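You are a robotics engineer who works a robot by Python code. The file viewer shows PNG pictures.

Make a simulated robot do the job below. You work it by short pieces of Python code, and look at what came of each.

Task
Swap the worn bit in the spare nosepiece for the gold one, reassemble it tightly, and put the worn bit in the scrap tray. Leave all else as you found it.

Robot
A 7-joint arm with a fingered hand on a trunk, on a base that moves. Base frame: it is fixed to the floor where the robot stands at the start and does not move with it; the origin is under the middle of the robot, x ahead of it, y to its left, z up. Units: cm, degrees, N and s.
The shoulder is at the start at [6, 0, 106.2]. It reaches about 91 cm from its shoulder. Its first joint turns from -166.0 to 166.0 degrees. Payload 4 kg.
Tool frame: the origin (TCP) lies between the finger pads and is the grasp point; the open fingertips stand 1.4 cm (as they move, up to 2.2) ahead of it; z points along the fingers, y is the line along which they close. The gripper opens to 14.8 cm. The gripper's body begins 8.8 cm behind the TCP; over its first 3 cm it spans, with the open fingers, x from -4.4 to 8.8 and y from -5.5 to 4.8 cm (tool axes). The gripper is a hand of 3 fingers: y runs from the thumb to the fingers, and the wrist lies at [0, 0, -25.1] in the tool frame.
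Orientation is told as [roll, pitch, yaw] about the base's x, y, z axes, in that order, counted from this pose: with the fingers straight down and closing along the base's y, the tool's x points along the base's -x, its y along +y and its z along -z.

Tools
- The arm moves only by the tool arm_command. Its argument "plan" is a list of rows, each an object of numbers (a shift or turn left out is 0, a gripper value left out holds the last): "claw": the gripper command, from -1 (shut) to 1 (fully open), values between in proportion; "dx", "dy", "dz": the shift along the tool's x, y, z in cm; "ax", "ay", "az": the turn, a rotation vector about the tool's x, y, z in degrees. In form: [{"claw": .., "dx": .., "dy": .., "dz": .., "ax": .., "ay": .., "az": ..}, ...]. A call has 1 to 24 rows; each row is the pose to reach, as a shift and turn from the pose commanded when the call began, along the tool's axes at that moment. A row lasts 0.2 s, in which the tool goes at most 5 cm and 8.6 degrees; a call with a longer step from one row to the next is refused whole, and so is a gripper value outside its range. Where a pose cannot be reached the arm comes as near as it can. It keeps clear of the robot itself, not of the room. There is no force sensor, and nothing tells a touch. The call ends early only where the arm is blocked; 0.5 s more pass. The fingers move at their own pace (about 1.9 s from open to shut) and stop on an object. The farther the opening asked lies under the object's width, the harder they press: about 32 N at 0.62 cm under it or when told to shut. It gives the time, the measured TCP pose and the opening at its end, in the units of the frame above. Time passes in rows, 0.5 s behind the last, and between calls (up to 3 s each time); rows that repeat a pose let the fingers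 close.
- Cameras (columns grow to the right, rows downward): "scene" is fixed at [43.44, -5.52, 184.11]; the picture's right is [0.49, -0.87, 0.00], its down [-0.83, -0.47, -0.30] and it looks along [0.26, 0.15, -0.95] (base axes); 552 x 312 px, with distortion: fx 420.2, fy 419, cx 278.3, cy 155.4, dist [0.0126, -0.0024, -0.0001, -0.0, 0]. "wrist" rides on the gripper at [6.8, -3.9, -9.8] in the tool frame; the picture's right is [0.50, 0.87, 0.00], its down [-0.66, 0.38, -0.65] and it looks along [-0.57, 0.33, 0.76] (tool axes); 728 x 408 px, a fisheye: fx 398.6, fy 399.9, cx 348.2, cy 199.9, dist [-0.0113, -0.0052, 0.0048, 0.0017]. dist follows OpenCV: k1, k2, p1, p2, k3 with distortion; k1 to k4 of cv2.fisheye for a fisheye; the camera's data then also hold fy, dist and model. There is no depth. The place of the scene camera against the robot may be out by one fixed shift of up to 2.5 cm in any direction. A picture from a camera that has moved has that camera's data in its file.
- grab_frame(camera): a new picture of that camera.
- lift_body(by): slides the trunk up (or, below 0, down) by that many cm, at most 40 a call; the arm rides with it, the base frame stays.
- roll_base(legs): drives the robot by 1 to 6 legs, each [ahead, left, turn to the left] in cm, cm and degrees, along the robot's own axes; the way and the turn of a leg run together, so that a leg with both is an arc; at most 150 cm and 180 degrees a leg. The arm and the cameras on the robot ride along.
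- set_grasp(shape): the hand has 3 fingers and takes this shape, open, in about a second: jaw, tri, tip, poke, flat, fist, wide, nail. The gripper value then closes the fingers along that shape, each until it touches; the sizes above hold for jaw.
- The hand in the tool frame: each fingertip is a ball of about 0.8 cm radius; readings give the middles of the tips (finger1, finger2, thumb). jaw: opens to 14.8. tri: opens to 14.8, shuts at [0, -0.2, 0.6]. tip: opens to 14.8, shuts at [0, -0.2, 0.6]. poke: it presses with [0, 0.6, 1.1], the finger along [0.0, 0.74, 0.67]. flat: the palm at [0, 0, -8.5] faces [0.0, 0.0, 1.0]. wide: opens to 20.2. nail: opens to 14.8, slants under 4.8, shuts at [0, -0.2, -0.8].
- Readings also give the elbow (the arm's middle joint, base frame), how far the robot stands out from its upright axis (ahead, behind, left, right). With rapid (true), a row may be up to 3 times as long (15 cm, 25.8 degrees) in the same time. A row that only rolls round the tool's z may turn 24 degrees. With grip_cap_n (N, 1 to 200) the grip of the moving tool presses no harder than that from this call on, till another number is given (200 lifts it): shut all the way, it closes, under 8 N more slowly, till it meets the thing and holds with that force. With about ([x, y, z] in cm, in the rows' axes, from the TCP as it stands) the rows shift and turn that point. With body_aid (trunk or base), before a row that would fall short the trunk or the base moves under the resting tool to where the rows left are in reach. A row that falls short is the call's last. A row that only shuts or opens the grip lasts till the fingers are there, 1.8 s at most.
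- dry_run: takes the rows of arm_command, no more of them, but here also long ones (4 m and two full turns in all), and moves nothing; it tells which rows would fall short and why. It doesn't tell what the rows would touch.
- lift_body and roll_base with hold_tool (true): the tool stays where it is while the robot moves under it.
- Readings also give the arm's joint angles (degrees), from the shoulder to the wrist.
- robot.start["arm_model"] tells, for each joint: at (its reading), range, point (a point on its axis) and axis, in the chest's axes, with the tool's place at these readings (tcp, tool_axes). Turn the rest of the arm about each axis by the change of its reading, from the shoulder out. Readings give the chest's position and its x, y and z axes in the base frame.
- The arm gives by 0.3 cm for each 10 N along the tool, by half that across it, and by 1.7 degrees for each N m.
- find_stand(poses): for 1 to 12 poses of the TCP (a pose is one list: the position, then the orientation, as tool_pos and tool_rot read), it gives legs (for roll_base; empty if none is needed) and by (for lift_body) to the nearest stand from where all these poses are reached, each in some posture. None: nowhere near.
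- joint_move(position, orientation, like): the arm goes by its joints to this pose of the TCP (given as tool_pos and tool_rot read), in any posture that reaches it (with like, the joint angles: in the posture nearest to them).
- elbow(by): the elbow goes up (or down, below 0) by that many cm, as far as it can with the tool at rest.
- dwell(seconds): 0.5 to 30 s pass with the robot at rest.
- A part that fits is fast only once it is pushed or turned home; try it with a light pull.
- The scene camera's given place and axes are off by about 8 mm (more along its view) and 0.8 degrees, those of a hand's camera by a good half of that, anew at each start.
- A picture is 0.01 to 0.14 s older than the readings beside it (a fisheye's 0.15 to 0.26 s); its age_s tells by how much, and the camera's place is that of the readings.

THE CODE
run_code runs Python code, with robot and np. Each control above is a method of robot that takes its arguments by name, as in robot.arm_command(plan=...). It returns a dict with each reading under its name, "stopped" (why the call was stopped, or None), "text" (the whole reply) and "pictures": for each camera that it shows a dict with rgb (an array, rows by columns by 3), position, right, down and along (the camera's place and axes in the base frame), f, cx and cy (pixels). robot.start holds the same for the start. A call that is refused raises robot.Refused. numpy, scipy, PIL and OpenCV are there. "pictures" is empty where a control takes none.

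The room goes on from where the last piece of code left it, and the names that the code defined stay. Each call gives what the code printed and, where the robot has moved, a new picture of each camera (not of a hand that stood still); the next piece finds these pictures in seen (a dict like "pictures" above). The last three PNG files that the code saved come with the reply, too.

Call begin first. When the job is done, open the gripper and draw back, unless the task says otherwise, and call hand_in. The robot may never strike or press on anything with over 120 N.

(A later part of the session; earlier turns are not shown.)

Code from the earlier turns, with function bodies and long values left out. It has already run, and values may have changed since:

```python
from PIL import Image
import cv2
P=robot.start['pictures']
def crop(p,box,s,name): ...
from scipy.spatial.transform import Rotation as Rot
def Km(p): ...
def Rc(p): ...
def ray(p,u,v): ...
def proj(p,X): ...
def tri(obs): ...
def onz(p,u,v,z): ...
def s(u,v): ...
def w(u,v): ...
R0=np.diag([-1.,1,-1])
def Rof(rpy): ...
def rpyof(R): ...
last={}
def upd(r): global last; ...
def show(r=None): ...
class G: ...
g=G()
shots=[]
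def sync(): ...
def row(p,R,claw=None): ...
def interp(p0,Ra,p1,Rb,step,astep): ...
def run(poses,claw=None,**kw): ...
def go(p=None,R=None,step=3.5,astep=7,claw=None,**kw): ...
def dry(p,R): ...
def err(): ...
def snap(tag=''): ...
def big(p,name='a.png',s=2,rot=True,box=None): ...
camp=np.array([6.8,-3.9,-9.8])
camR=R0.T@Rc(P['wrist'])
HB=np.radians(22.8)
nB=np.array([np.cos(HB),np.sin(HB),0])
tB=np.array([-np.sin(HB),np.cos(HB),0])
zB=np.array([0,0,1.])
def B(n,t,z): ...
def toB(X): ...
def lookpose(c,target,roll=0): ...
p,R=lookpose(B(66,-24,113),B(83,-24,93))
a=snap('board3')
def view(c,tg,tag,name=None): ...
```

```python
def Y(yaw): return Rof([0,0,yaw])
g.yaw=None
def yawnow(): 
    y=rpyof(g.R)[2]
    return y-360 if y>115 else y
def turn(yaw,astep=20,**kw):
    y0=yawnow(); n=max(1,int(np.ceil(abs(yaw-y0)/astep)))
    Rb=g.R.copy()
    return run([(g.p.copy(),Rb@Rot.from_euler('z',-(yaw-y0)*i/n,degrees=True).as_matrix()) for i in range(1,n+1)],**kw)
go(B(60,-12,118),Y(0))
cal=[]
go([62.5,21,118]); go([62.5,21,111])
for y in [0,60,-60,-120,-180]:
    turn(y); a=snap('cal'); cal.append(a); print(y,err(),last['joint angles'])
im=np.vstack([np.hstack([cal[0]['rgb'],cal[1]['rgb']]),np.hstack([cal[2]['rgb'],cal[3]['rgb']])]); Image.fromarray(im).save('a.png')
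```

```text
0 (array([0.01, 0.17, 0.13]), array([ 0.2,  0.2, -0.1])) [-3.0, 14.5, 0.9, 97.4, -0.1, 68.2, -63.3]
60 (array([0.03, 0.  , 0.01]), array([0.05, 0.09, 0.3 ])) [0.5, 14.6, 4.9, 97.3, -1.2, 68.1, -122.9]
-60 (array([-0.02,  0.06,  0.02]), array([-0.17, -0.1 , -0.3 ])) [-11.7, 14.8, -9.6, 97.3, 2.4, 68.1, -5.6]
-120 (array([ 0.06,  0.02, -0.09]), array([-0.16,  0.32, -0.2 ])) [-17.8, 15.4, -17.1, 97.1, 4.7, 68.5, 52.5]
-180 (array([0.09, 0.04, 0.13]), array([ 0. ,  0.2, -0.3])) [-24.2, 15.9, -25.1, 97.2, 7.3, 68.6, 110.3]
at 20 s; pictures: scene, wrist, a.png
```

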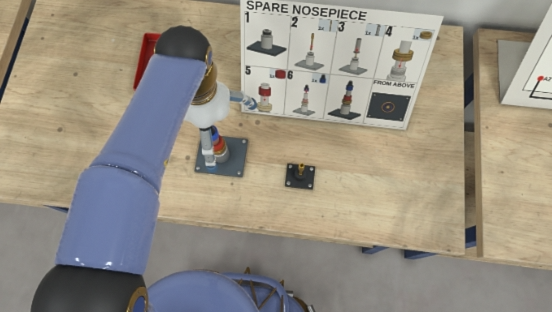

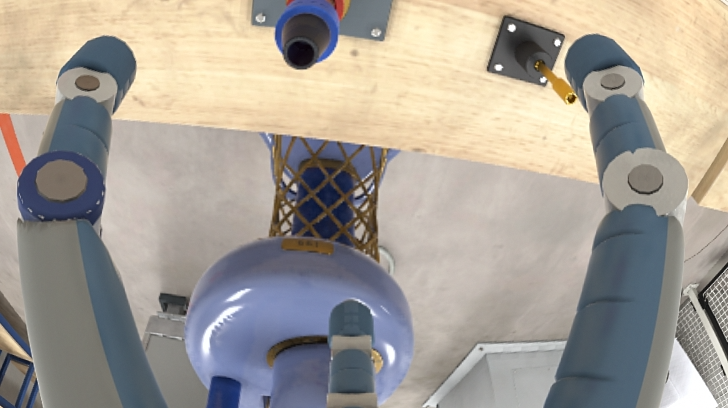

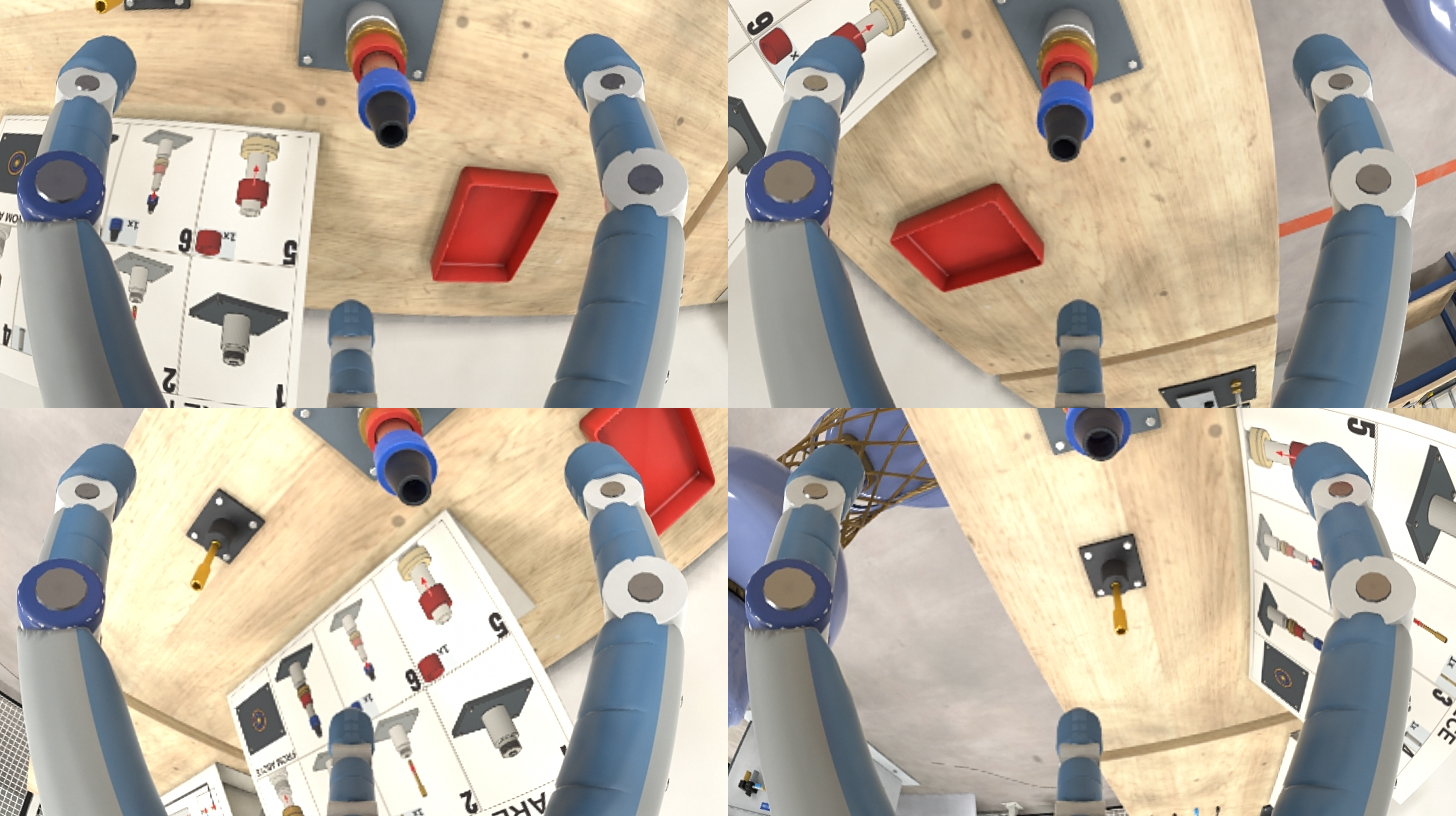

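```python
def az(yaw): a=np.radians(yaw+30); return np.array([np.cos(a),np.sin(a),0])
for y,back,z in [(-150,9,113),(-110,10,111),(-70,10,111),(-20,10,111),(20,10,111),(60,10,111)]:
    go(np.array([63,22.5,z])-az(y)*back); turn(y); a=snap('cal'); cal.append(a); print(y,err(),last['joint angles'])
im=np.vstack([np.hstack([cal[5+2*i]['rgb'],cal[6+2*i]['rgb']]) for i in range(3)]); Image.fromarray(im).save('a.png')
```

```text
-150 (array([0.15, 0.04, 0.16]), array([-0.19,  0.12,  0.1 ])) [-20.6, 30.7, -16.4, 70.6, 8.3, 80.1, 87.4]
-110 (array([0.28, 0.02, 0.25]), array([-0.03, -0.09,  0.  ])) [-22.5, 23.4, -8.4, 84.6, 3.4, 72.2, 56.3]
-70 (array([0.08, 0.14, 0.06]), array([ 0.16, -0.15, -0.  ])) [-20.8, 12.0, -3.4, 101.1, 0.8, 66.8, 19.9]
-20 (array([ 0.11, -0.01,  0.04]), array([ 0.13,  0.06, -0.1 ])) [-15.2, 1.2, -5.3, 114.2, 0.2, 64.7, -37.5]
20 (array([0.05, 0.15, 0.04]), array([ 0.03,  0.22, -0.1 ])) [-8.1, 1.9, -9.3, 113.6, 0.4, 64.8, -88.7]
60 (array([ 0.1 ,  0.03, -0.04]), array([0.24, 0.21, 0.1 ])) [0.8, 10.6, -7.6, 102.9, 1.7, 66.7, -136.3]
at 31 s; pictures: scene, wrist, a.png
```

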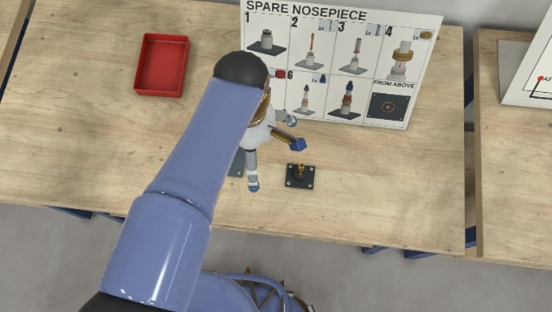

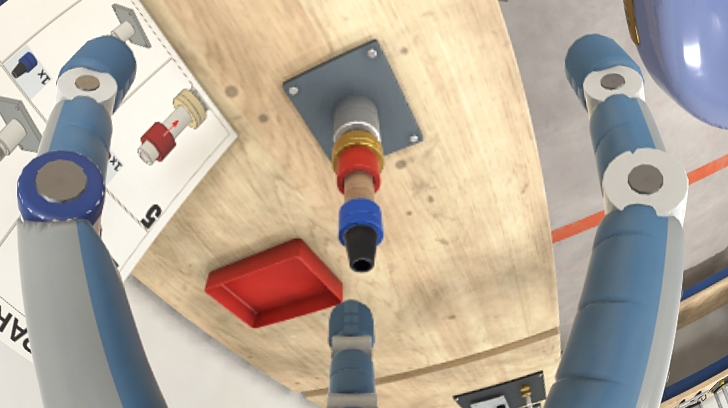

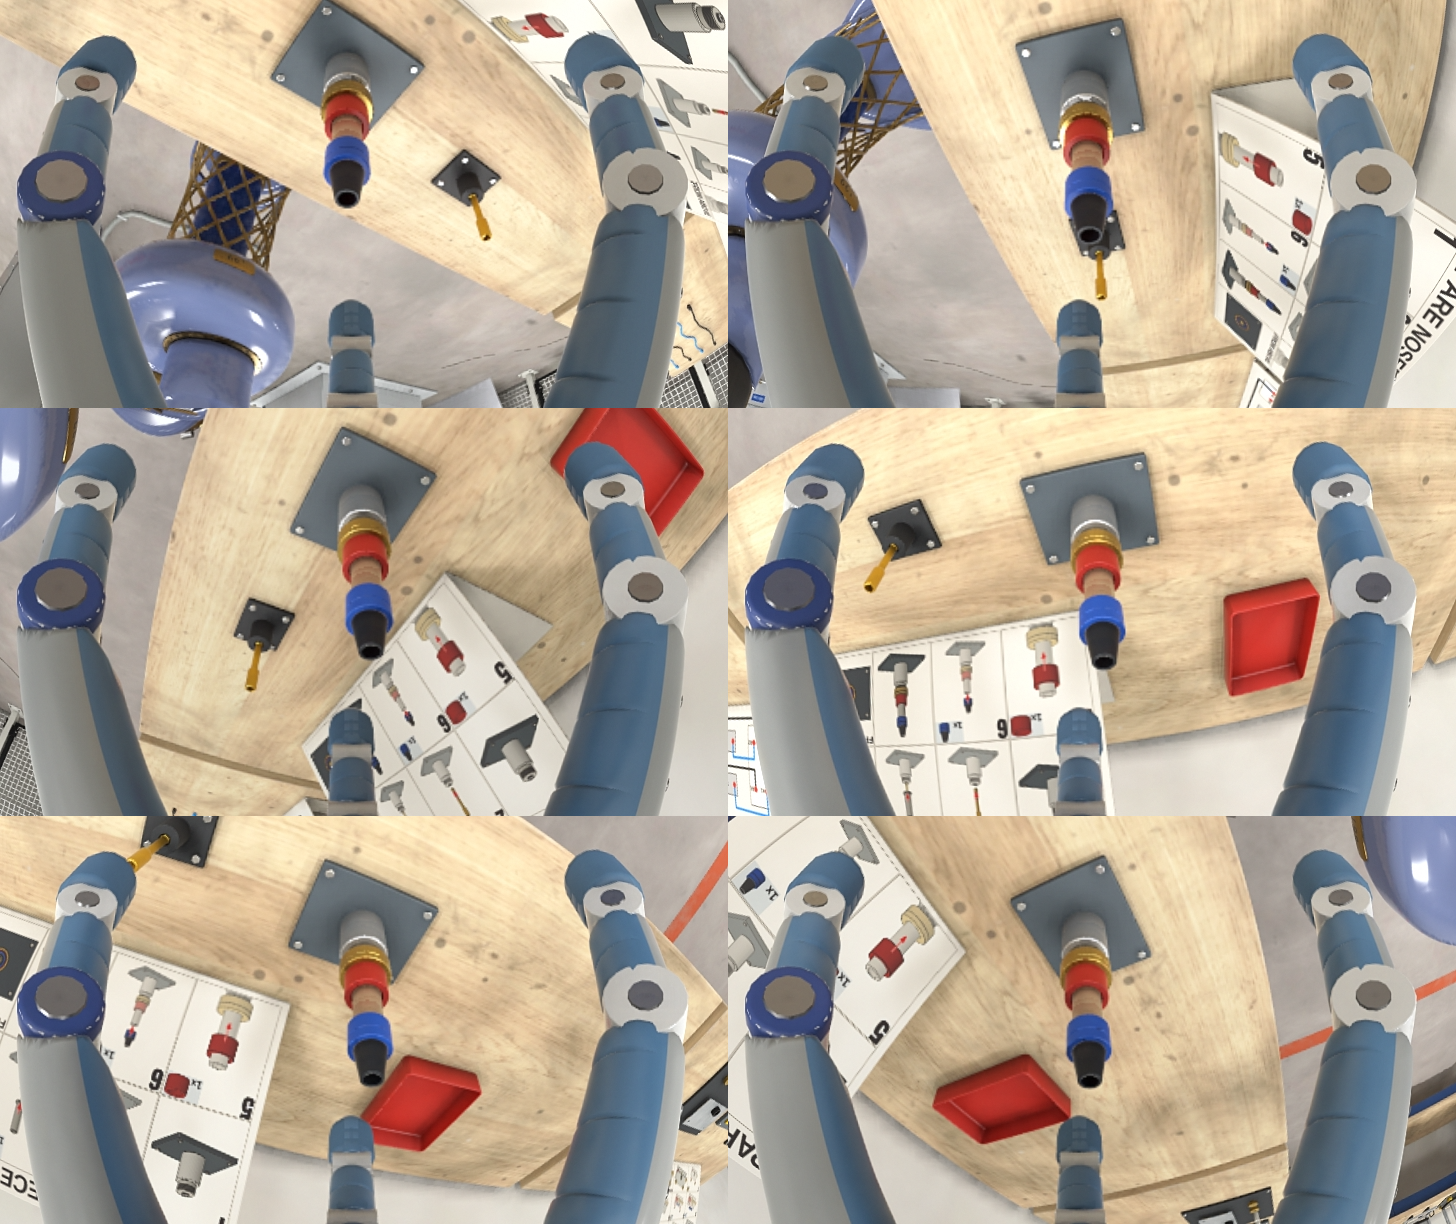

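```python
from scipy.optimize import least_squares
# finger mask for open hand
fm=np.full((408,728),255,np.uint8)
cv2.fillPoly(fm,[np.array([[0,408],[5,180],[45,70],[95,25],[145,50],[115,215],[180,408]]),np.array([[535,408],[595,200],[555,50],[600,25],[650,60],[700,170],[695,408]]),np.array([[320,408],[320,292],[384,292],[384,408]])],0)
def ortho(p,z,x0=45,x1=100,y0=-15,y1=60,res=0.08,mask=None):
    xs=np.arange(x0,x1,res);ys=np.arange(y0,y1,res);XX,YY=np.meshgrid(xs,ys)
    X=np.stack([XX.ravel(),YY.ravel(),np.full(XX.size,z)],1);uv=proj(p,X).astype(np.float32)
    mu,mv=uv[:,0].reshape(XX.shape),uv[:,1].reshape(XX.shape)
    im=cv2.remap(p['rgb'],mu,mv,cv2.INTER_CUBIC); m=cv2.remap(fm if mask is None else mask,mu,mv,cv2.INTER_NEAREST)
    return im,m,(x0,y0,res)
def woodmask(im,m):
    h=cv2.cvtColor(cv2.GaussianBlur(im,(0,0),3),cv2.COLOR_RGB2HSV)
    w=((h[...,0]>10)&(h[...,0]<30)&(h[...,1]>35)&(h[...,1]<130)&(h[...,2]>120)&(m>0)).astype(np.uint8)
    return cv2.erode(w,np.ones((9,9),np.uint8))
def hp(im):
    f=cv2.cvtColor(im,cv2.COLOR_RGB2GRAY).astype(np.float32); return cv2.GaussianBlur(f,(0,0),1.0)-cv2.GaussianBlur(f,(0,0),6)
O=[ortho(p,85.5) for p in cal]
im=np.hstack([O[i][0] for i in (5,7,8)]); Image.fromarray(im[::-1]).save('a.png')
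```

```text
at 31 s; pictures: none, as the robot has not moved
```

```python
def tracks(pics,z,O=None,half=24,srch=22,stepp=36,thr=0.55):
    O=O or [ortho(p,z) for p in pics]
    H=[hp(o[0]) for o in O]; M=[woodmask(o[0],o[1]) for o in O]; x0,y0,res=O[0][2]
    T=[]
    for r in range(half+srch,H[0].shape[0]-half-srch,stepp):
      for c in range(half+srch,H[0].shape[1]-half-srch,stepp):
        X=np.array([x0+c*res,y0+r*res,z])
        vis=[i for i in range(len(pics)) if M[i][r-half:r+half+1,c-half:c+half+1].mean()>0.97 and np.linalg.norm(X-pics[i]['position'])<55]
        if len(vis)<2: continue
        ref=min(vis,key=lambda i:np.linalg.norm(X-pics[i]['position']))
        t=H[ref][r-half:r+half+1,c-half:c+half+1]; tr=[(ref,proj(pics[ref],X)[0])]
        for i in vis:
            if i==ref: continue
            sc=cv2.matchTemplate(H[i][r-half-srch:r+half+srch+1,c-half-srch:c+half+srch+1],t,cv2.TM_CCOEFF_NORMED)
            _,mx,_,(a,b)=cv2.minMaxLoc(sc)
            if mx<thr or min(a,b)<2 or max(a,b)>2*srch-2: continue
            yy,xx=np.mgrid[-1:2,-1:2];A=np.stack([xx.ravel()**2,yy.ravel()**2,(xx*yy).ravel(),xx.ravel(),yy.ravel(),np.ones(9)],1)
            k=np.linalg.lstsq(A,sc[b-1:b+2,a-1:a+2].ravel(),rcond=None)[0];Hs=np.array([[2*k[0],k[2]],[k[2],2*k[1]]])
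            if np.linalg.eigvalsh(Hs).max()>-0.012: continue
            d=-np.linalg.solve(Hs,k[3:5])
            tr.append((i,proj(pics[i],X+np.array([a-srch+d[0],b-srch+d[1],0])*res)[0]))
        if len(tr)>1: T.append((X,tr))
    return T
T=tracks(cal,85.5,O); print(len(T),sum(len(t[1]) for t in T),np.bincount([i for t in T for i,_ in t[1]]))
def campose(p,he,d=np.zeros(6)):
    tR=Rot.from_rotvec(np.radians(d[3:])).as_matrix()@p['tR']; tp=p['tp']+d[:3]
    R=tR@Rot.from_rotvec(np.radians(he[3:])).as_matrix()@camR
    q=dict(p); q['position']=tp+tR@(camp+he[:3]); q['right'],q['down'],q['along']=R.T; return q
def BA(pics,T,he0=np.zeros(6),z0=85.5):
    n=len(pics); ti=np.array([k for k,t in enumerate(T) for _ in t[1]]); pi=np.array([i for t in T for i,_ in t[1]]); uv=np.array([u for t in T for _,u in t[1]])
    nr=cv2.fisheye.undistortPoints(uv[:,None,:].astype(float),Km(pics[0]),pics[0]['dist'])[:,0]; nr=np.c_[nr,np.ones(len(nr))]
    def f(x):
        Q=[campose(p,x[:6],x[7+6*i:13+6*i]) for i,p in enumerate(pics)]
        Rs=np.array([Rc(q) for q in Q])[pi];os=np.array([q['position'] for q in Q])[pi]
        d=np.einsum('nij,nj->ni',Rs,nr);X=os+d*((x[6]-os[:,2])/d[:,2])[:,None]
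        m=np.stack([np.bincount(ti,X[:,k])/np.bincount(ti) for k in (0,1)],1)
        e=(X[:,:2]-m[ti]).ravel()/0.04; e=np.sign(e)*np.sqrt(2*(np.sqrt(1+e**2)-1))
        return np.r_[e,(x[7:].reshape(-1,6)/np.array([.06,.06,.06,.12,.12,.12])).ravel(),x[:3]/.5,x[3:6]/.6]
    s=least_squares(f,np.r_[he0,z0,np.zeros(6*n)]); C=np.linalg.inv(s.jac.T@s.jac)
    print('he',s.x[:7].round(3),'sd',np.sqrt(np.diag(C))[:7].round(3),'med res',np.median(abs(s.fun[:2*len(ti)]))*0.04)
    return s.x
np.set_printoptions(precision=3)
x=BA(cal,T); print(x[7:].reshape(-1,6))
```

```text
119 409 [49 53 23 20 31 25 40 52 56 35 25]
he [ 0.215  0.911 -0.311 -0.337 -0.369  4.687 86.405] sd [0.076 0.067 0.498 0.054 0.058 0.256 0.523] med res 0.03127799916075003
[[-0.176 -0.214  0.003 -0.191 -0.163  0.722]
 [ 0.082  0.024  0.067  0.117 -0.273  0.36 ]
 [-0.098  0.461  0.158 -0.216  0.284  2.244]
 [ 0.25   0.045 -0.16   0.355  0.211  1.653]
 [-0.127  0.063 -0.022  0.415  0.231  1.639]
 [-0.162 -0.092 -0.043 -0.371 -0.052 -1.252]
 [-0.082 -0.237 -0.113  0.115 -0.03  -0.935]
 [ 0.129 -0.047  0.011  0.111 -0.108 -0.039]
 [-0.004  0.072  0.08   0.141  0.004 -0.165]
 [ 0.063 -0.058 -0.016  0.328  0.36  -1.981]
 [ 0.126 -0.018  0.036  0.081  0.469 -2.444]]
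at 31 s; pictures: none, as the robot has not moved
```

```python
for p in cal:
    q=campose(p,np.zeros(6)); print(p['position']-q['position'],Rot.from_matrix(Rc(p)@Rc(q).T).as_rotvec(degrees=True),p['age_s'])
a=snap('cal'); b=cal[-1]
print(a['position']-b['position'],Rot.from_matrix(Rc(a)@Rc(b).T).as_rotvec(degrees=True))
d=np.abs(a['rgb'].astype(int)-b['rgb']).astype(np.uint8)*3; Image.fromarray(np.vstack([a['rgb'],d])).save('a.png')
print(robot.dwell(seconds=0.5)['text'])
```

```text
[-0.037  0.052 -0.05 ] [-0.1   -0.059 -0.125] 0.191
[ 0.157  0.077 -0.053] [ 0.101  0.016 -0.056] 0.213
[ 0.344  0.026 -0.016] [ 0.106 -0.123 -0.023] 0.204
[ 0.215 -0.006  0.052] [-0.031 -0.167 -0.171] 0.209
[ 0.156  0.076 -0.186] [-0.116 -0.016  0.119] 0.198
[ 0.072 -0.026 -0.189] [-0.011 -0.002  0.037] 0.191
[-0.145  0.1   -0.223] [-0.143 -0.021  0.135] 0.215
[ 0.217 -0.028 -0.158] [ 0.016 -0.146 -0.044] 0.191
[ 0.056  0.058 -0.035] [-0.053  0.033  0.076] 0.201
[ 0.028 -0.074 -0.007] [-0.065 -0.016  0.111] 0.192
[ 0.043 -0.051 -0.038] [-0.122  0.043 -0.155] 0.199
[0. 0. 0.] [ 0. -0. -0.]
time_s: 31.6
tool_pos: [63.1, 12.49, 110.97]
tool_rot: [0.2, 0.0, 59.7]
width: 14.79
shape: jaw
fingertips: [[7.11, 4.05, 0.59], [-7.08, 4.17, 0.67], [-0.03, -8.22, 0.6]]
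joint angles: [0.8, 10.6, -7.7, 103.0, 1.7, 66.6, -136.1]
elbow: [33.04, 4.9, 145.58]
trunk travel left (down, up): [-56.7, 2.3]
robot x, y, heading: [18.17, -0.67, 22.6]
stands out: [52.6, 33.7, 34.1, 29.3]
chest position: [18.08, -0.47, 113.17]
chest axes: [[0.9228, 0.3852, -0.0001], [-0.3852, 0.9228, 0.0], [0.0, 0.0001, 1.0]]
at 32 s; pictures: scene, wrist, a.png
```

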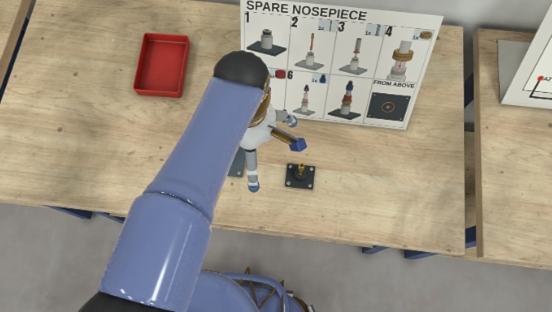

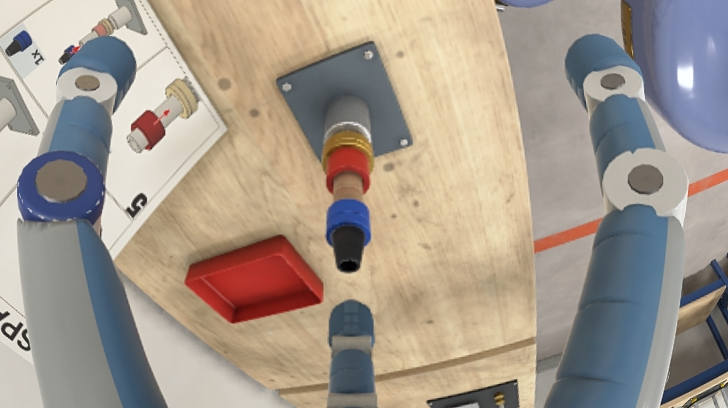

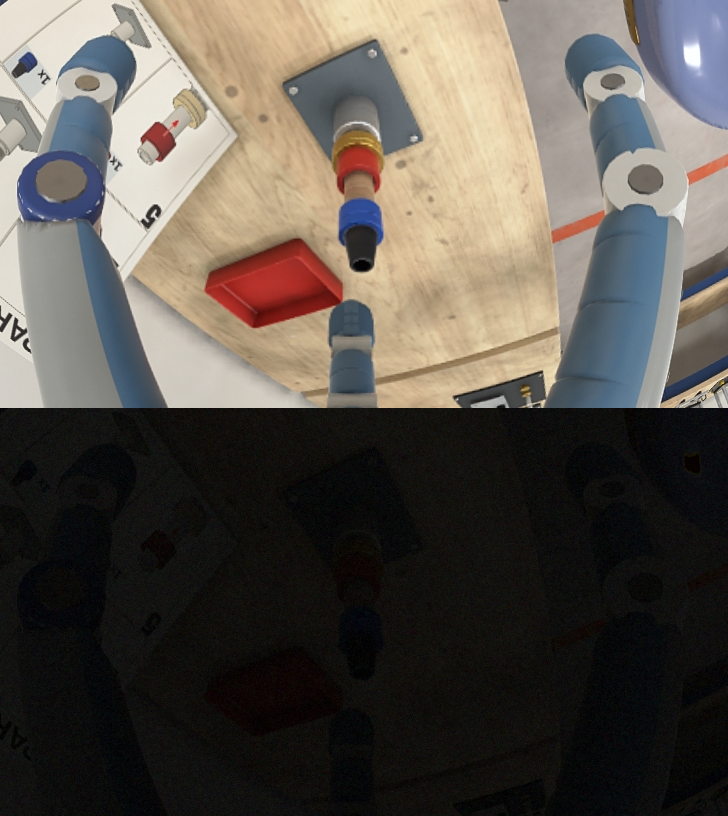

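```python
def snap(tag='',wait=0.6):
    if wait: upd(robot.dwell(seconds=wait))
    p=robot.grab_frame(camera='wrist')['pictures']['wrist']; p['tag']=tag; p['tp']=np.array(last['tool_pos']);p['tR']=Rof(last['tool_rot']);p['cp']=g.p.copy();p['cR']=g.R.copy();p['tips']=last.get('fingertips');p['j']=last['joint angles']; shots.append(p); return p
cal=[]
for y,back,z in [(60,10,111),(20,6,109),(-20,10,111),(-70,5,109),(-110,10,111),(-150,6,113),(-190,3,110),(-130,1,109),(-70,12,117),(-10,1,109)]:
    go(np.array([63,22.5,z])-az(y)*back); turn(y); a=snap('cal'); cal.append(a); q=campose(a,np.zeros(6)); print(y,*err(),a['position']-q['position'])
for y,back,z in [(-10,8,110),(-10,6,102),(60,5,102),(-80,3,102)]:
    if y==-80: go(np.array([68,3,z])-az(60)*3+[0,0,10]); turn(y); go(np.array([68,3,z+10])-az(y)*back); a=snap('cal'); cal.append(a); break
    go(np.array([68,3,z])-az(y)*back); turn(y); a=snap('cal'); cal.append(a); q=campose(a,np.zeros(6)); print(y,*err(),a['position']-q['position'])
T=tracks(cal,85.5); print(len(T),np.bincount([i for t in T for i,_ in t[1]]))
x=BA(cal,T); print(x[7:].reshape(-1,6))
Image.fromarray(np.vstack([np.hstack([cal[10+2*i]['rgb'],cal[11+2*i]['rgb']]) for i in range(2)])).save('a.png')
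```

```text
60 [ 0.1  -0.01 -0.03] [ 0.173 -0.1   -0.3  ] [0.121 0.018 0.054]
20 [-0.063 -0.064  0.06 ] [-0.  -0.  -0.3] [ 0.077  0.084 -0.14 ]
-20 [0.108 0.016 0.1  ] [ 0.222  0.026 -0.   ] [ 0.029 -0.033 -0.138]
-70 [0.21  0.056 0.1  ] [ 0.094  0.034 -0.3  ] [ 0.088 -0.051 -0.172]
-110 [ 0.116  0.062 -0.03 ] [ 0.06  -0.128 -0.1  ] [ 0.078 -0.016 -0.015]
-150 [-0.01  -0.026  0.13 ] [ 0.173  0.1   -0.1  ] [ 0.182  0.109 -0.204]
-190 [0.111 0.004 0.03 ] [ 0.232  0.162 -0.   ] [ 0.048  0.1   -0.15 ]
-130 [ 0.036 -0.085  0.   ] [ 0.089 -0.205 -0.1  ] [ 0.158  0.002 -0.077]
-70 [-0.017  0.097  0.   ] [ 0.026  0.222 -0.1  ] [ 0.194 -0.032 -0.015]
-10 [ 0.15   0.012 -0.05 ] [-0.063  0.214 -0.2  ] [ 0.046 -0.067 -0.01 ]
-10 [0.028 0.096 0.06 ] [-0.063  0.214 -0.2  ] [ 0.026 -0.067 -0.08 ]
-10 [-0.042  0.032 -0.02 ] [-0.063  0.214 -0.2  ] [ 0.106 -0.017 -0.08 ]
60 [ 0.01 -0.01  0.  ] [-0.  -0.  -0.2] [0.13  0.019 0.03 ]
152 [59 64 65 57 40 46 38 57 49 50 64 55 54 39]
he [-0.179  0.035  0.01  -0.379 -0.278  0.33  85.415] sd [0.038 0.037 0.499 0.037 0.039 0.117 0.505] med res 0.0062720431777122
[[ 0.017 -0.051  0.043 -0.023  0.222 -0.02 ]
 [-0.006  0.087 -0.04   0.009  0.013  0.033]
 [-0.027  0.013 -0.051  0.032 -0.011 -0.016]
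 [-0.035 -0.036 -0.002  0.067 -0.054  0.039]
 [-0.039 -0.014  0.048 -0.051  0.058  0.029]
 [ 0.056  0.054 -0.048 -0.007 -0.083 -0.136]
 [ 0.016 -0.023 -0.023  0.048 -0.111 -0.109]
 [ 0.001  0.017  0.003  0.023  0.056  0.035]
 [ 0.083 -0.028  0.017 -0.003 -0.159  0.042]
 [-0.079 -0.015  0.078 -0.063 -0.082  0.032]
 [-0.017  0.01  -0.034 -0.058 -0.048 -0.001]
 [ 0.072  0.033  0.016 -0.079 -0.052 -0.023]
 [ 0.005  0.021  0.015 -0.089 -0.051  0.111]
 [-0.047 -0.068 -0.021 -0.07   0.053 -0.029]]
at 68 s; pictures: scene, wrist, a.png
```

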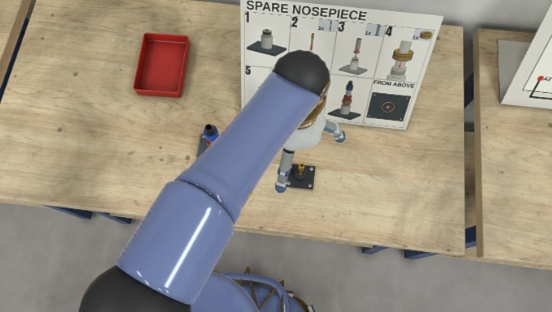

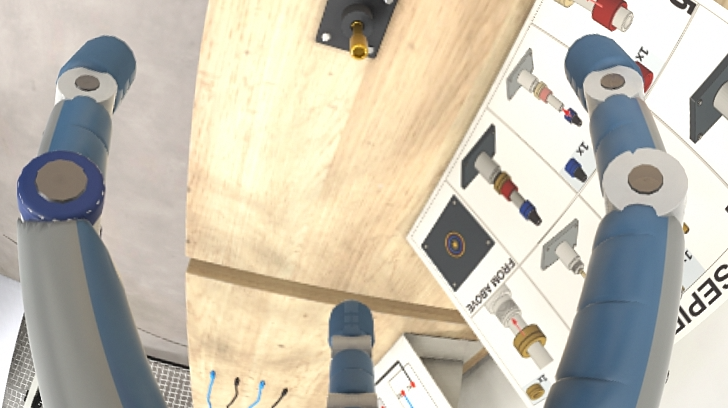

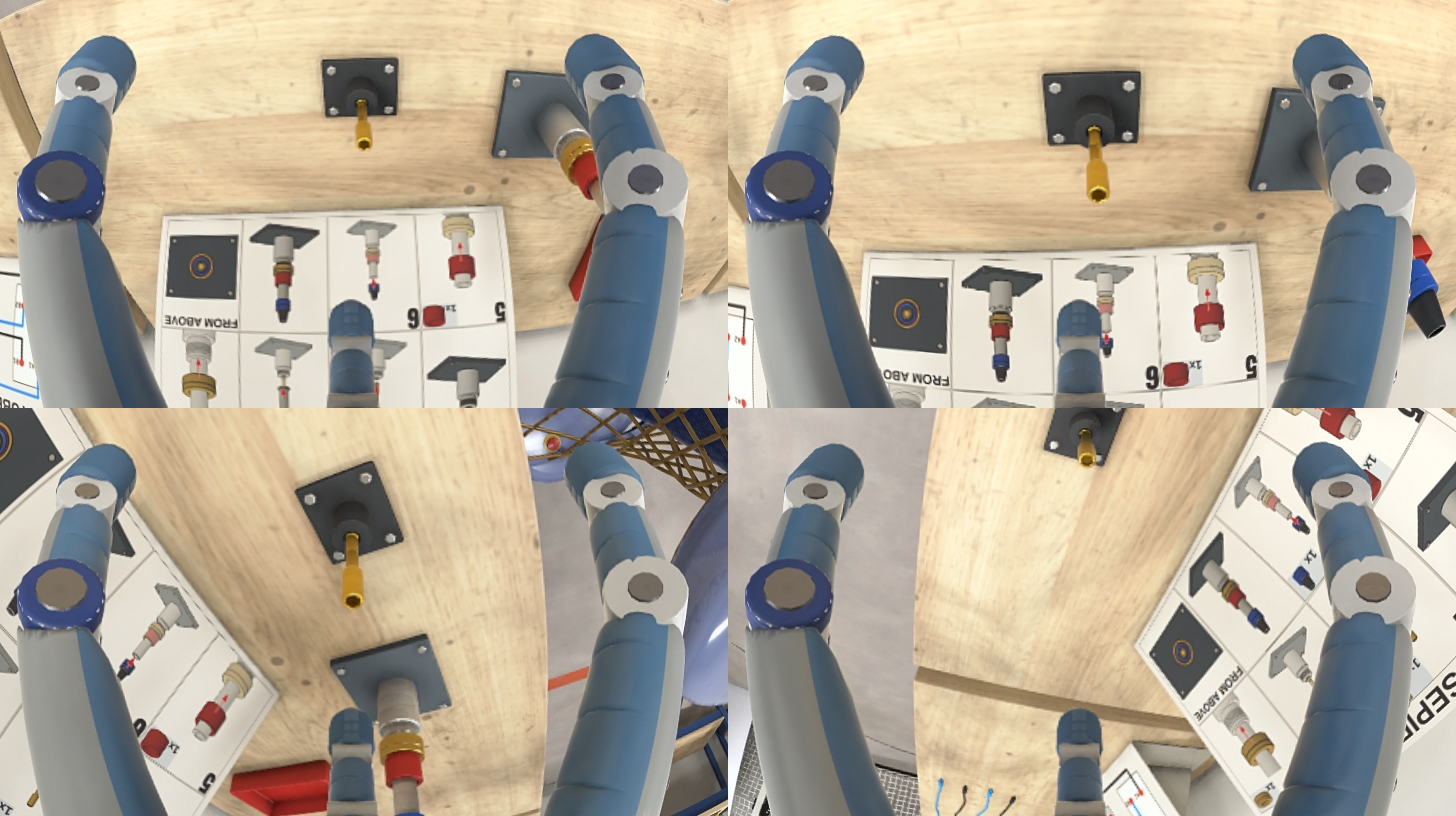

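```python
for i,p in enumerate(cal):
    d=x[7+6*i:13+6*i]; print((p['tp']+d[:3]-p['cp']),Rot.from_matrix(Rot.from_rotvec(np.radians(d[3:])).as_matrix()@p['tR']@p['cR'].T).as_rotvec(degrees=True))
V=[(B(66,-31,106),B(66,-5,96)),(B(66,22,106),B(66,-5,96)),(B(58,-5,128),B(60,-5,86))]
for c,tg in V: view(c,tg,'')
```

```text
[ 0.117 -0.061  0.013] [ 0.149  0.121 -0.32 ]
[-0.07   0.024  0.02 ] [ 0.009  0.013 -0.267]
[0.081 0.03  0.049] [ 0.254  0.015 -0.016]
[0.175 0.02  0.098] [ 0.161 -0.019 -0.261]
[0.078 0.048 0.018] [ 0.008 -0.07  -0.071]
[0.046 0.027 0.082] [ 0.166  0.017 -0.236]
[ 0.127 -0.019  0.007] [ 0.279  0.051 -0.109]
[ 0.037 -0.068  0.003] [ 0.112 -0.149 -0.065]
[0.065 0.068 0.017] [ 0.023  0.063 -0.057]
[ 0.071 -0.003  0.028] [-0.127  0.133 -0.168]
[0.01  0.106 0.026] [-0.121  0.167 -0.201]
[ 0.03   0.065 -0.004] [-0.143  0.162 -0.223]
[0.015 0.011 0.015] [-0.089 -0.051 -0.089]
[0.102 0.054 0.189] [-0.302  0.216 -0.329]
 [ 66.018 -19.463 101.061] [ 15.02  -24.112  79.573] every row is in reach
fingertips at the last pose, as now bent (base frame): [[63.2, 1.8, 98.7], [65.6, 14.6, 104.5], [76.3, 7.3, 98.7]]
 [ 65.982  10.403 101.205] [  15.451  -24.709 -100.605] every row is in reach
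fingertips at the last pose, as now bent (base frame): [[62.2, 41.0, 98.8], [59.8, 28.3, 104.7], [49.1, 35.5, 98.8]]
 [ 58.129  -5.018 115.451] [-21.365  32.288 -13.472] every row is in reach
fingertips at the last pose, as now bent (base frame): [[49.6, 23.1, 117.6], [61.2, 20.3, 110.0], [55.0, 10.0, 117.6]]
at 68 s; pictures: scene, wrist
```

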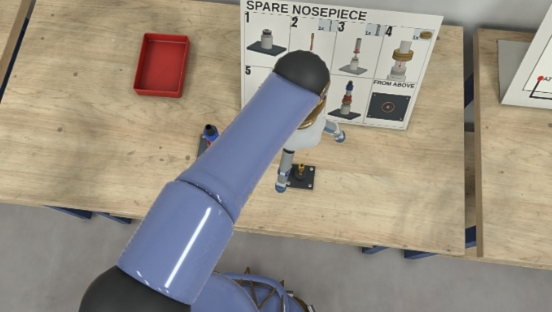

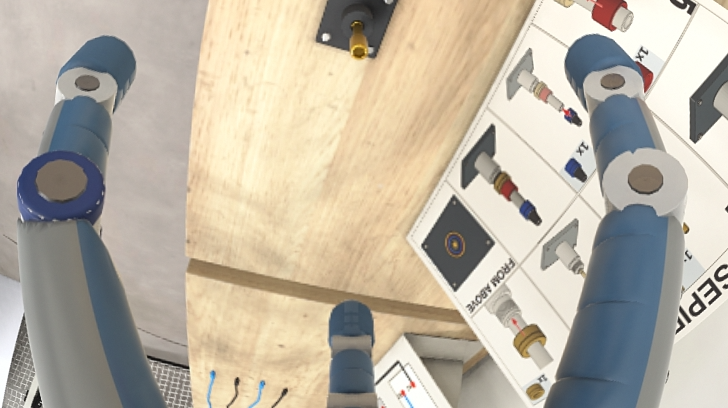

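```python
go(g.p+[0,0,6])
p,R=lookpose(B(64,-20,131),B(66,-19,86)); go(p,Y(-20)); go(p,R); cal.append(snap('cal'))
p,R=lookpose(B(61,-5,131),B(63,-5,86)); go(p,R); cal.append(snap('cal'))
go(B(66,12,118),Y(-60))
p,R=lookpose(B(66,24,107),B(66,-5,95)); go(p+[0,0,12],R); go(p,R); cal.append(snap('cal'))
p,R=lookpose(B(66,24,101),B(66,-5,94)); print(dry(p,R)); go(p,R); cal.append(snap('cal'))
T=tracks(cal,85.42); print(len(T),np.bincount([i for t in T for i,_ in t[1]]))
x=BA(cal,T); print(x[7:].reshape(-1,6)[-4:])
big(cal[-1],'a.png',s=5,box=(260,30,440,340)); big(cal[-3],'b.png',s=2)
```

```text
every row is in reach
fingertips at the last pose, as now bent (base frame): [[60.1, 31.3, 94.9], [62.1, 19.1, 102.0], [50.1, 21.2, 94.7]]
155 [60 63 67 52 43 47 36 55 49 53 61 55 54 41 84 86 46 35]
he [-0.174  0.036  0.415 -0.389 -0.261  0.321 84.998] sd [0.034 0.032 0.065 0.032 0.033 0.081 0.07 ] med res 0.006385090697172275
[[-0.055  0.032 -0.132 -0.051  0.077 -0.012]
 [-0.058 -0.025 -0.012 -0.056  0.078 -0.019]
 [-0.014  0.137 -0.05   0.02  -0.128  0.067]
 [ 0.042 -0.041  0.064  0.053  0.02   0.011]]
at 82 s; pictures: scene, wrist, a.png, b.png
```

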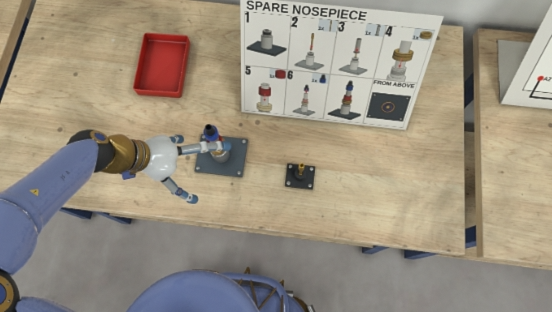

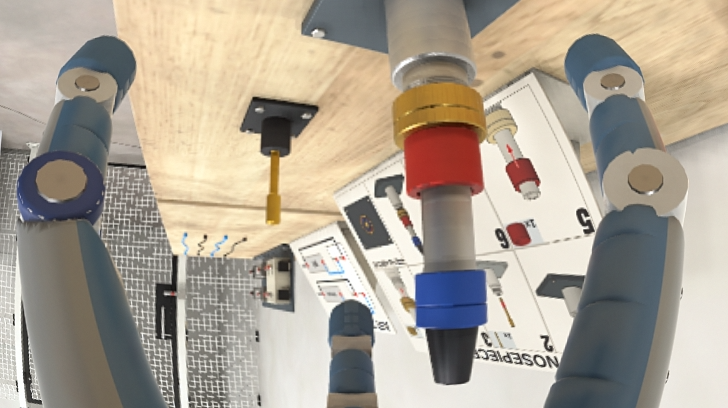

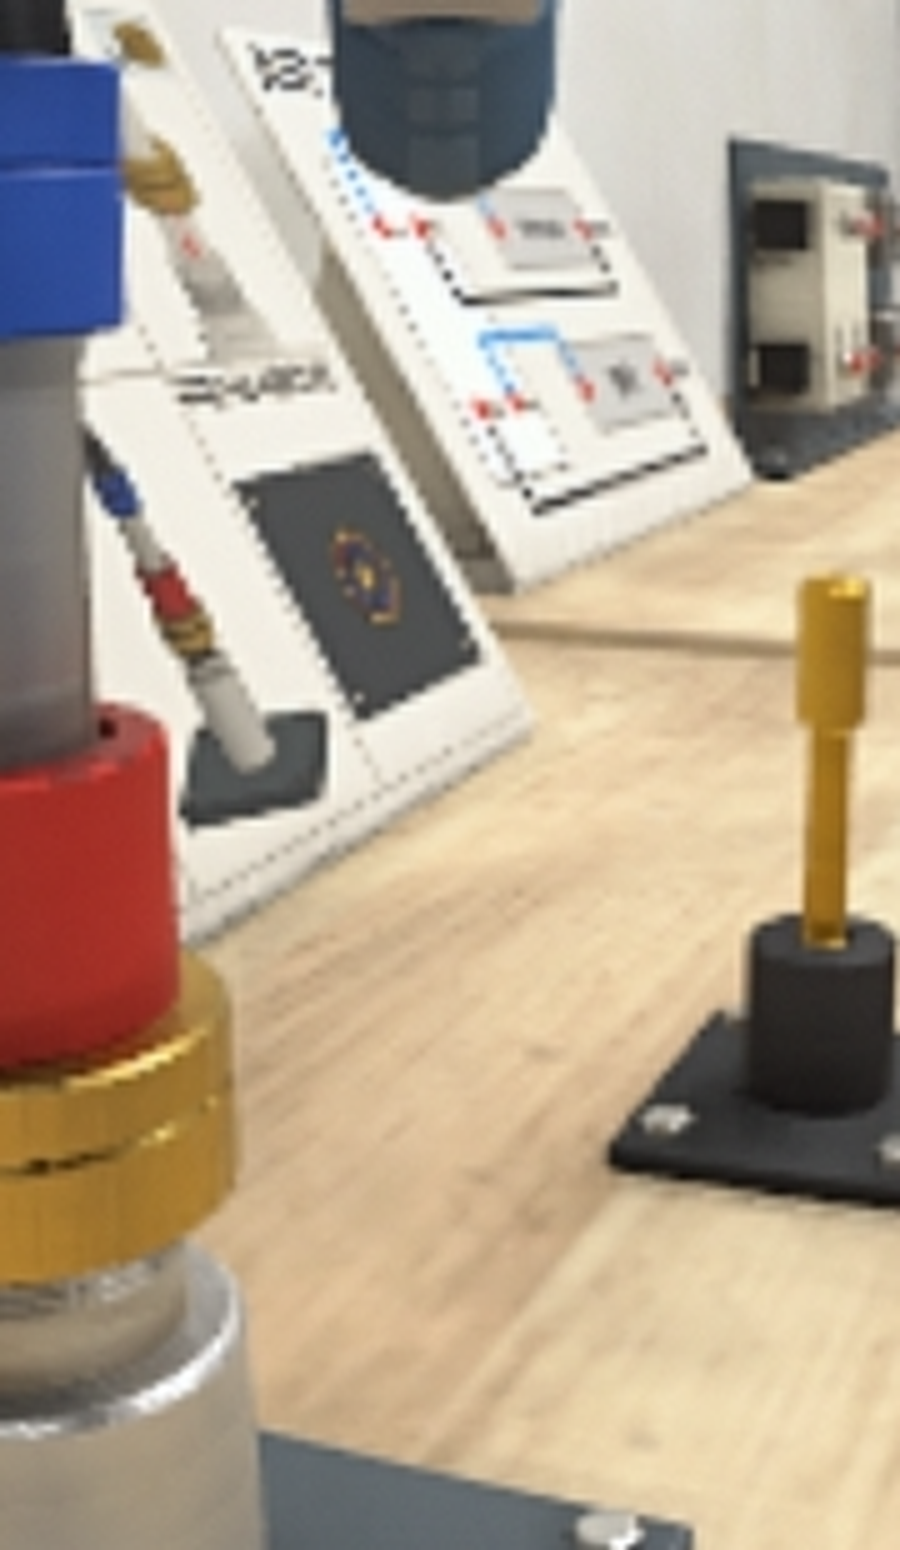

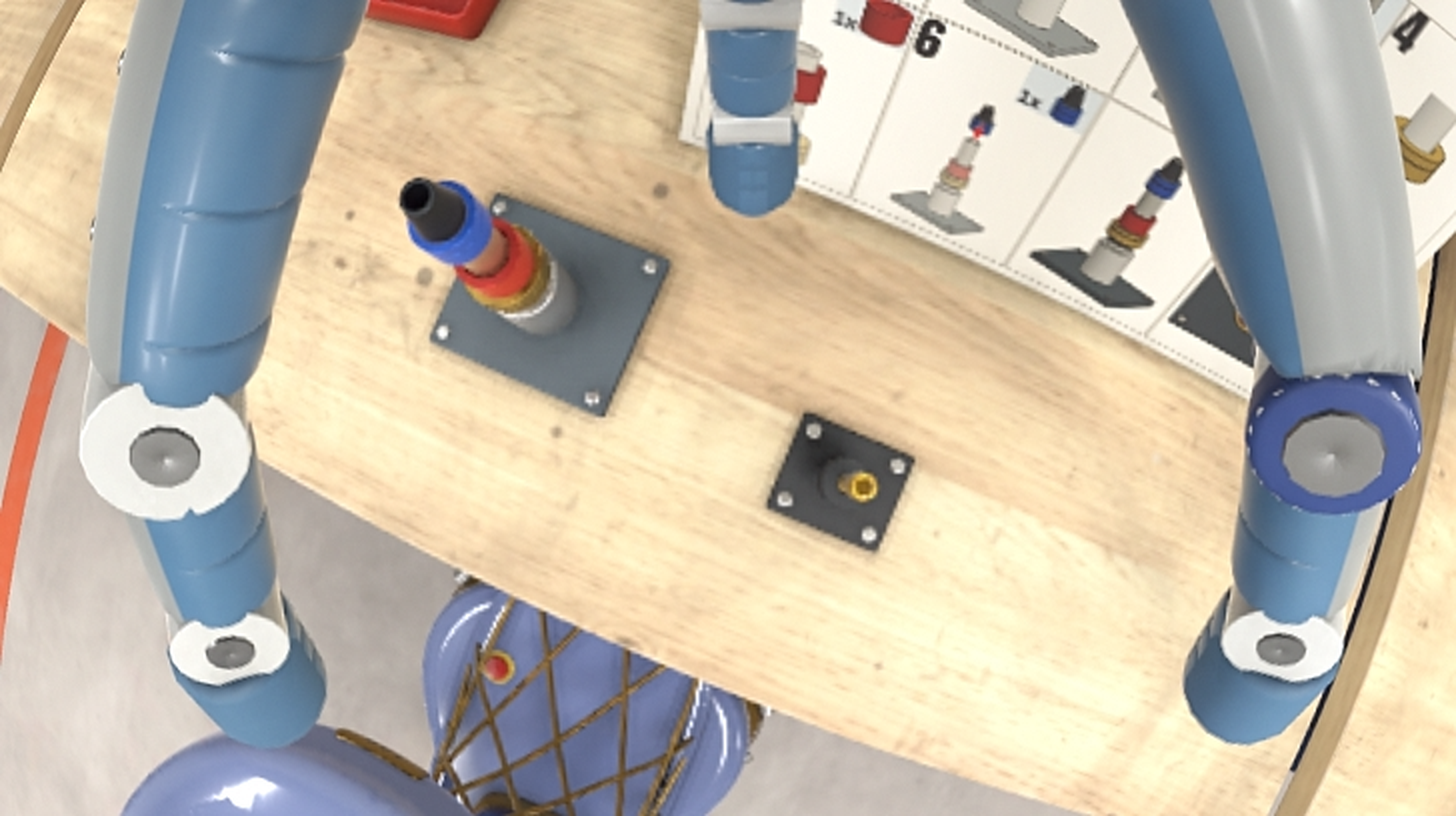

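```python
show(); print(g.p,toB(g.p),[toB(p['position']) for p in cal[-4:]]); print(B(66,24,101),nB,tB)
print([g.p+g.R@np.array(f) for f in last['fingertips']])
he=x[:6].copy(); Q=[campose(p,he,x[7+6*i:13+6*i]) for i,p in enumerate(cal)]
```

```text
{'stopped': None, 'time_s': 82.1, 'tool_pos': [57.07, 24.16, 97.64], 'tool_rot': [20.4, -30.1, -80.6], 'width': 14.79, 'fingertips': [[7.11, 4.05, 0.59], [-7.08, 4.17, 0.67], [-0.03, -8.22, 0.6]], 'joint angles': [-69.6, 33.5, -45.6, 118.4, -18.8, 41.8, 50.8]}
[56.208 36.557 97.602] [65.982 11.919 97.602] [array([ 64.133, -19.995, 131.07 ]), array([ 63.362, -17.469, 131.1  ]), array([ 57.47 ,  11.379, 106.94 ]), array([ 57.583,  11.234, 101.07 ])]
[ 51.543  47.701 101.   ] [0.922 0.388 0.   ] [-0.388  0.922  0.   ]
[array([61.55 , 42.075, 94.719]), array([ 59.011,  30.068, 101.845]), array([48.482, 36.529, 94.731])]
at 82 s; pictures: none, as the robot has not moved
```

```python
class Off(Exception): pass
def run(poses,claw=None,tol=0.7,atol=3,**kw):
    r=None
    while poses:
        ch=[]
        for q in poses[:24]:
            if np.degrees(Rot.from_matrix(g.R.T@q[1]).magnitude())>170: break
            ch.append(q)
        poses=poses[len(ch):]
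        r=upd(robot.arm_command(plan=[row(p,R,claw) for p,R in ch],**kw))
        if claw is not None: g.claw=claw
        g.p,g.R=np.array(ch[-1][0],float),ch[-1][1]
        e=err(); first=r['text'].split('\n')[0]
        if r['stopped'] or not first.startswith('time_s') or np.linalg.norm(e[0])>tol or np.linalg.norm(e[1])>atol:
            print('OFF',e,r['stopped'],r['text'],[k for k in r]); raise Off()
    return r
sync(); go(g.p+[0,0,18],step=2); print(last['text'])
```

```text
time_s: 84.2
tool_pos: [57.07, 24.08, 115.53]
tool_rot: [20.4, -29.9, -80.5]
width: 14.79
shape: jaw
fingertips: [[7.11, 4.05, 0.59], [-7.08, 4.17, 0.67], [-0.03, -8.22, 0.6]]
joint angles: [-79.0, 13.4, -54.0, 105.6, -26.5, 70.0, 43.3]
elbow: [24.73, 12.02, 145.43]
joints allow a turn about the tool's z of: [210.0, -220.0]
trunk travel left (down, up): [-56.7, 2.3]
robot x, y, heading: [18.17, -0.67, 22.6]
stands out: [52.2, 33.7, 34.1, 29.3]
chest position: [18.17, -0.55, 113.12]
chest axes: [[0.9228, 0.3852, 0.0], [-0.3852, 0.9228, 0.0], [0.0, 0.0, 1.0]]
at 84 s; pictures: scene, wrist
```

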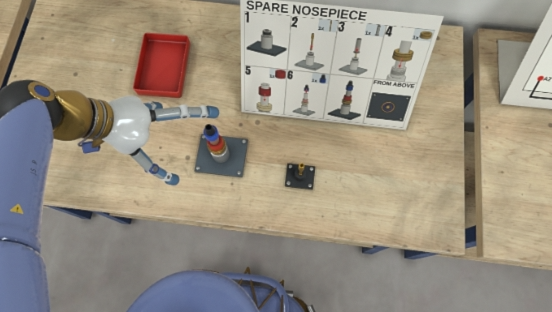

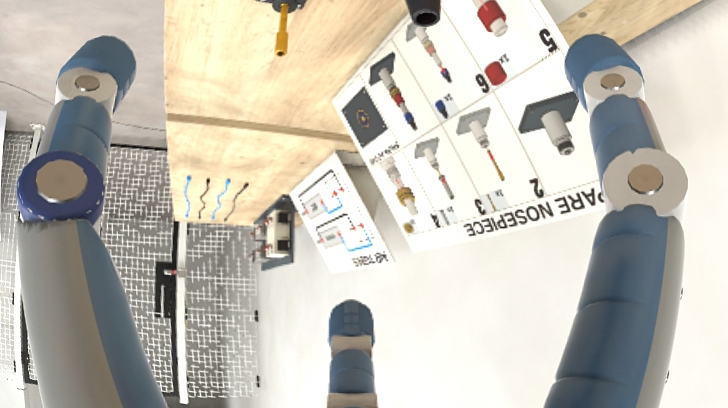

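```python
from PIL import ImageDraw
def samp(p,X):
    sh=X.shape[:-1]; uv=proj(p,X.reshape(-1,3)).astype(np.float32)
    return cv2.remap(p['rgb'],uv[:,0].reshape(sh),uv[:,1].reshape(sh),cv2.INTER_CUBIC)
def side(p,c,z0,z1,hw=3,k=50,grid=True):
    c=np.array([c[0],c[1],0.]); d=c-p['position']; d[2]=0; d/=np.linalg.norm(d); rt=np.cross(d,zB)
    us=(np.arange(int(2*hw*k))+.5)/k-hw; zs=z1-(np.arange(int((z1-z0)*k))+.5)/k
    X=c+us[None,:,None]*rt+zs[:,None,None]*zB
    im=Image.fromarray(samp(p,X))
    if grid:
        D=ImageDraw.Draw(im)
        for zz in range(int(np.ceil(z0)),int(z1)+1):
            yy=(z1-zz)*k; D.line([(0,yy),(14,yy)],fill=(0,255,0)); D.line([(im.width-14,yy),(im.width,yy)],fill=(0,255,0)); D.text((16,yy-5),str(zz),fill=(0,200,0))
            for u in np.arange(-int(hw),int(hw)+.1,1): xx=(u+hw)*k; D.line([(xx-2,yy),(xx+2,yy)],fill=(0,255,0)); D.line([(xx,yy-2),(xx,yy+2)],fill=(0,255,0))
    return np.array(im)
def bluemask(im): im=im.astype(int); return (im[...,2]-im[...,1]>55)&(im[...,2]-im[...,0]>70)
def redmask(im): im=im.astype(int); return (im[...,0]-im[...,1]>85)&(im[...,0]-im[...,2]>85)&(im[...,1]-im[...,2]<25)
def goldmask(im): im=im.astype(int); return (im[...,0]-im[...,2]>0.58*im[...,0])&(im[...,1]>0.55*im[...,0])&(im[...,0]>60)
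def axisfit(Qs,c,z0,z1,mf,hw=3,verbose=True):
    A=[];b=[];c=np.array(c[:2],float)
    for p in Qs:
        m=mf(side(p,c,z0,z1,hw,100,False)); rows=[np.where(r)[0] for r in m]; rows=[(r[0],r[-1]+1) for r in rows if len(r)>20 and r[0]>0 and r[-1]<2*hw*100-1]
        if len(rows)<0.8*m.shape[0]: continue
        rows=np.array(rows)/100-hw; d=c-p['position'][:2]; d/=np.linalg.norm(d)
        A.append([d[1],-d[0]]); b.append(np.median(rows.mean(1))); 
        if verbose: print(round(b[-1],3),round(np.median(rows[:,1]-rows[:,0]),3),end=' | ')
    A=np.array(A);b=np.array(b);s=np.linalg.lstsq(A,b,rcond=None)[0]; print('\n',c+s,'res',b-A@s); return c+s
NC=axisfit(Q[:10]+Q[16:],[62.8,23],101,101.6,bluemask)
Image.fromarray(np.hstack([side(Q[i],NC,84,106,3,55) for i in (17,16,0,4)])).save('a.png')
```

```text
0.435 2.6 | -0.15 2.59 | -0.695 2.72 | -0.975 2.87 | -0.62 2.96 | 0.065 2.93 | 0.65 3.04 | -0.26 2.82 | -0.935 2.83 | -0.56 2.55 | -0.885 2.79 | -0.89 2.83 | 
 [63.25  23.815] res [-0.03   0.002  0.008 -0.06  -0.042  0.016  0.     0.01  -0.02   0.003  0.043  0.037]
at 84 s; pictures: a.png
```

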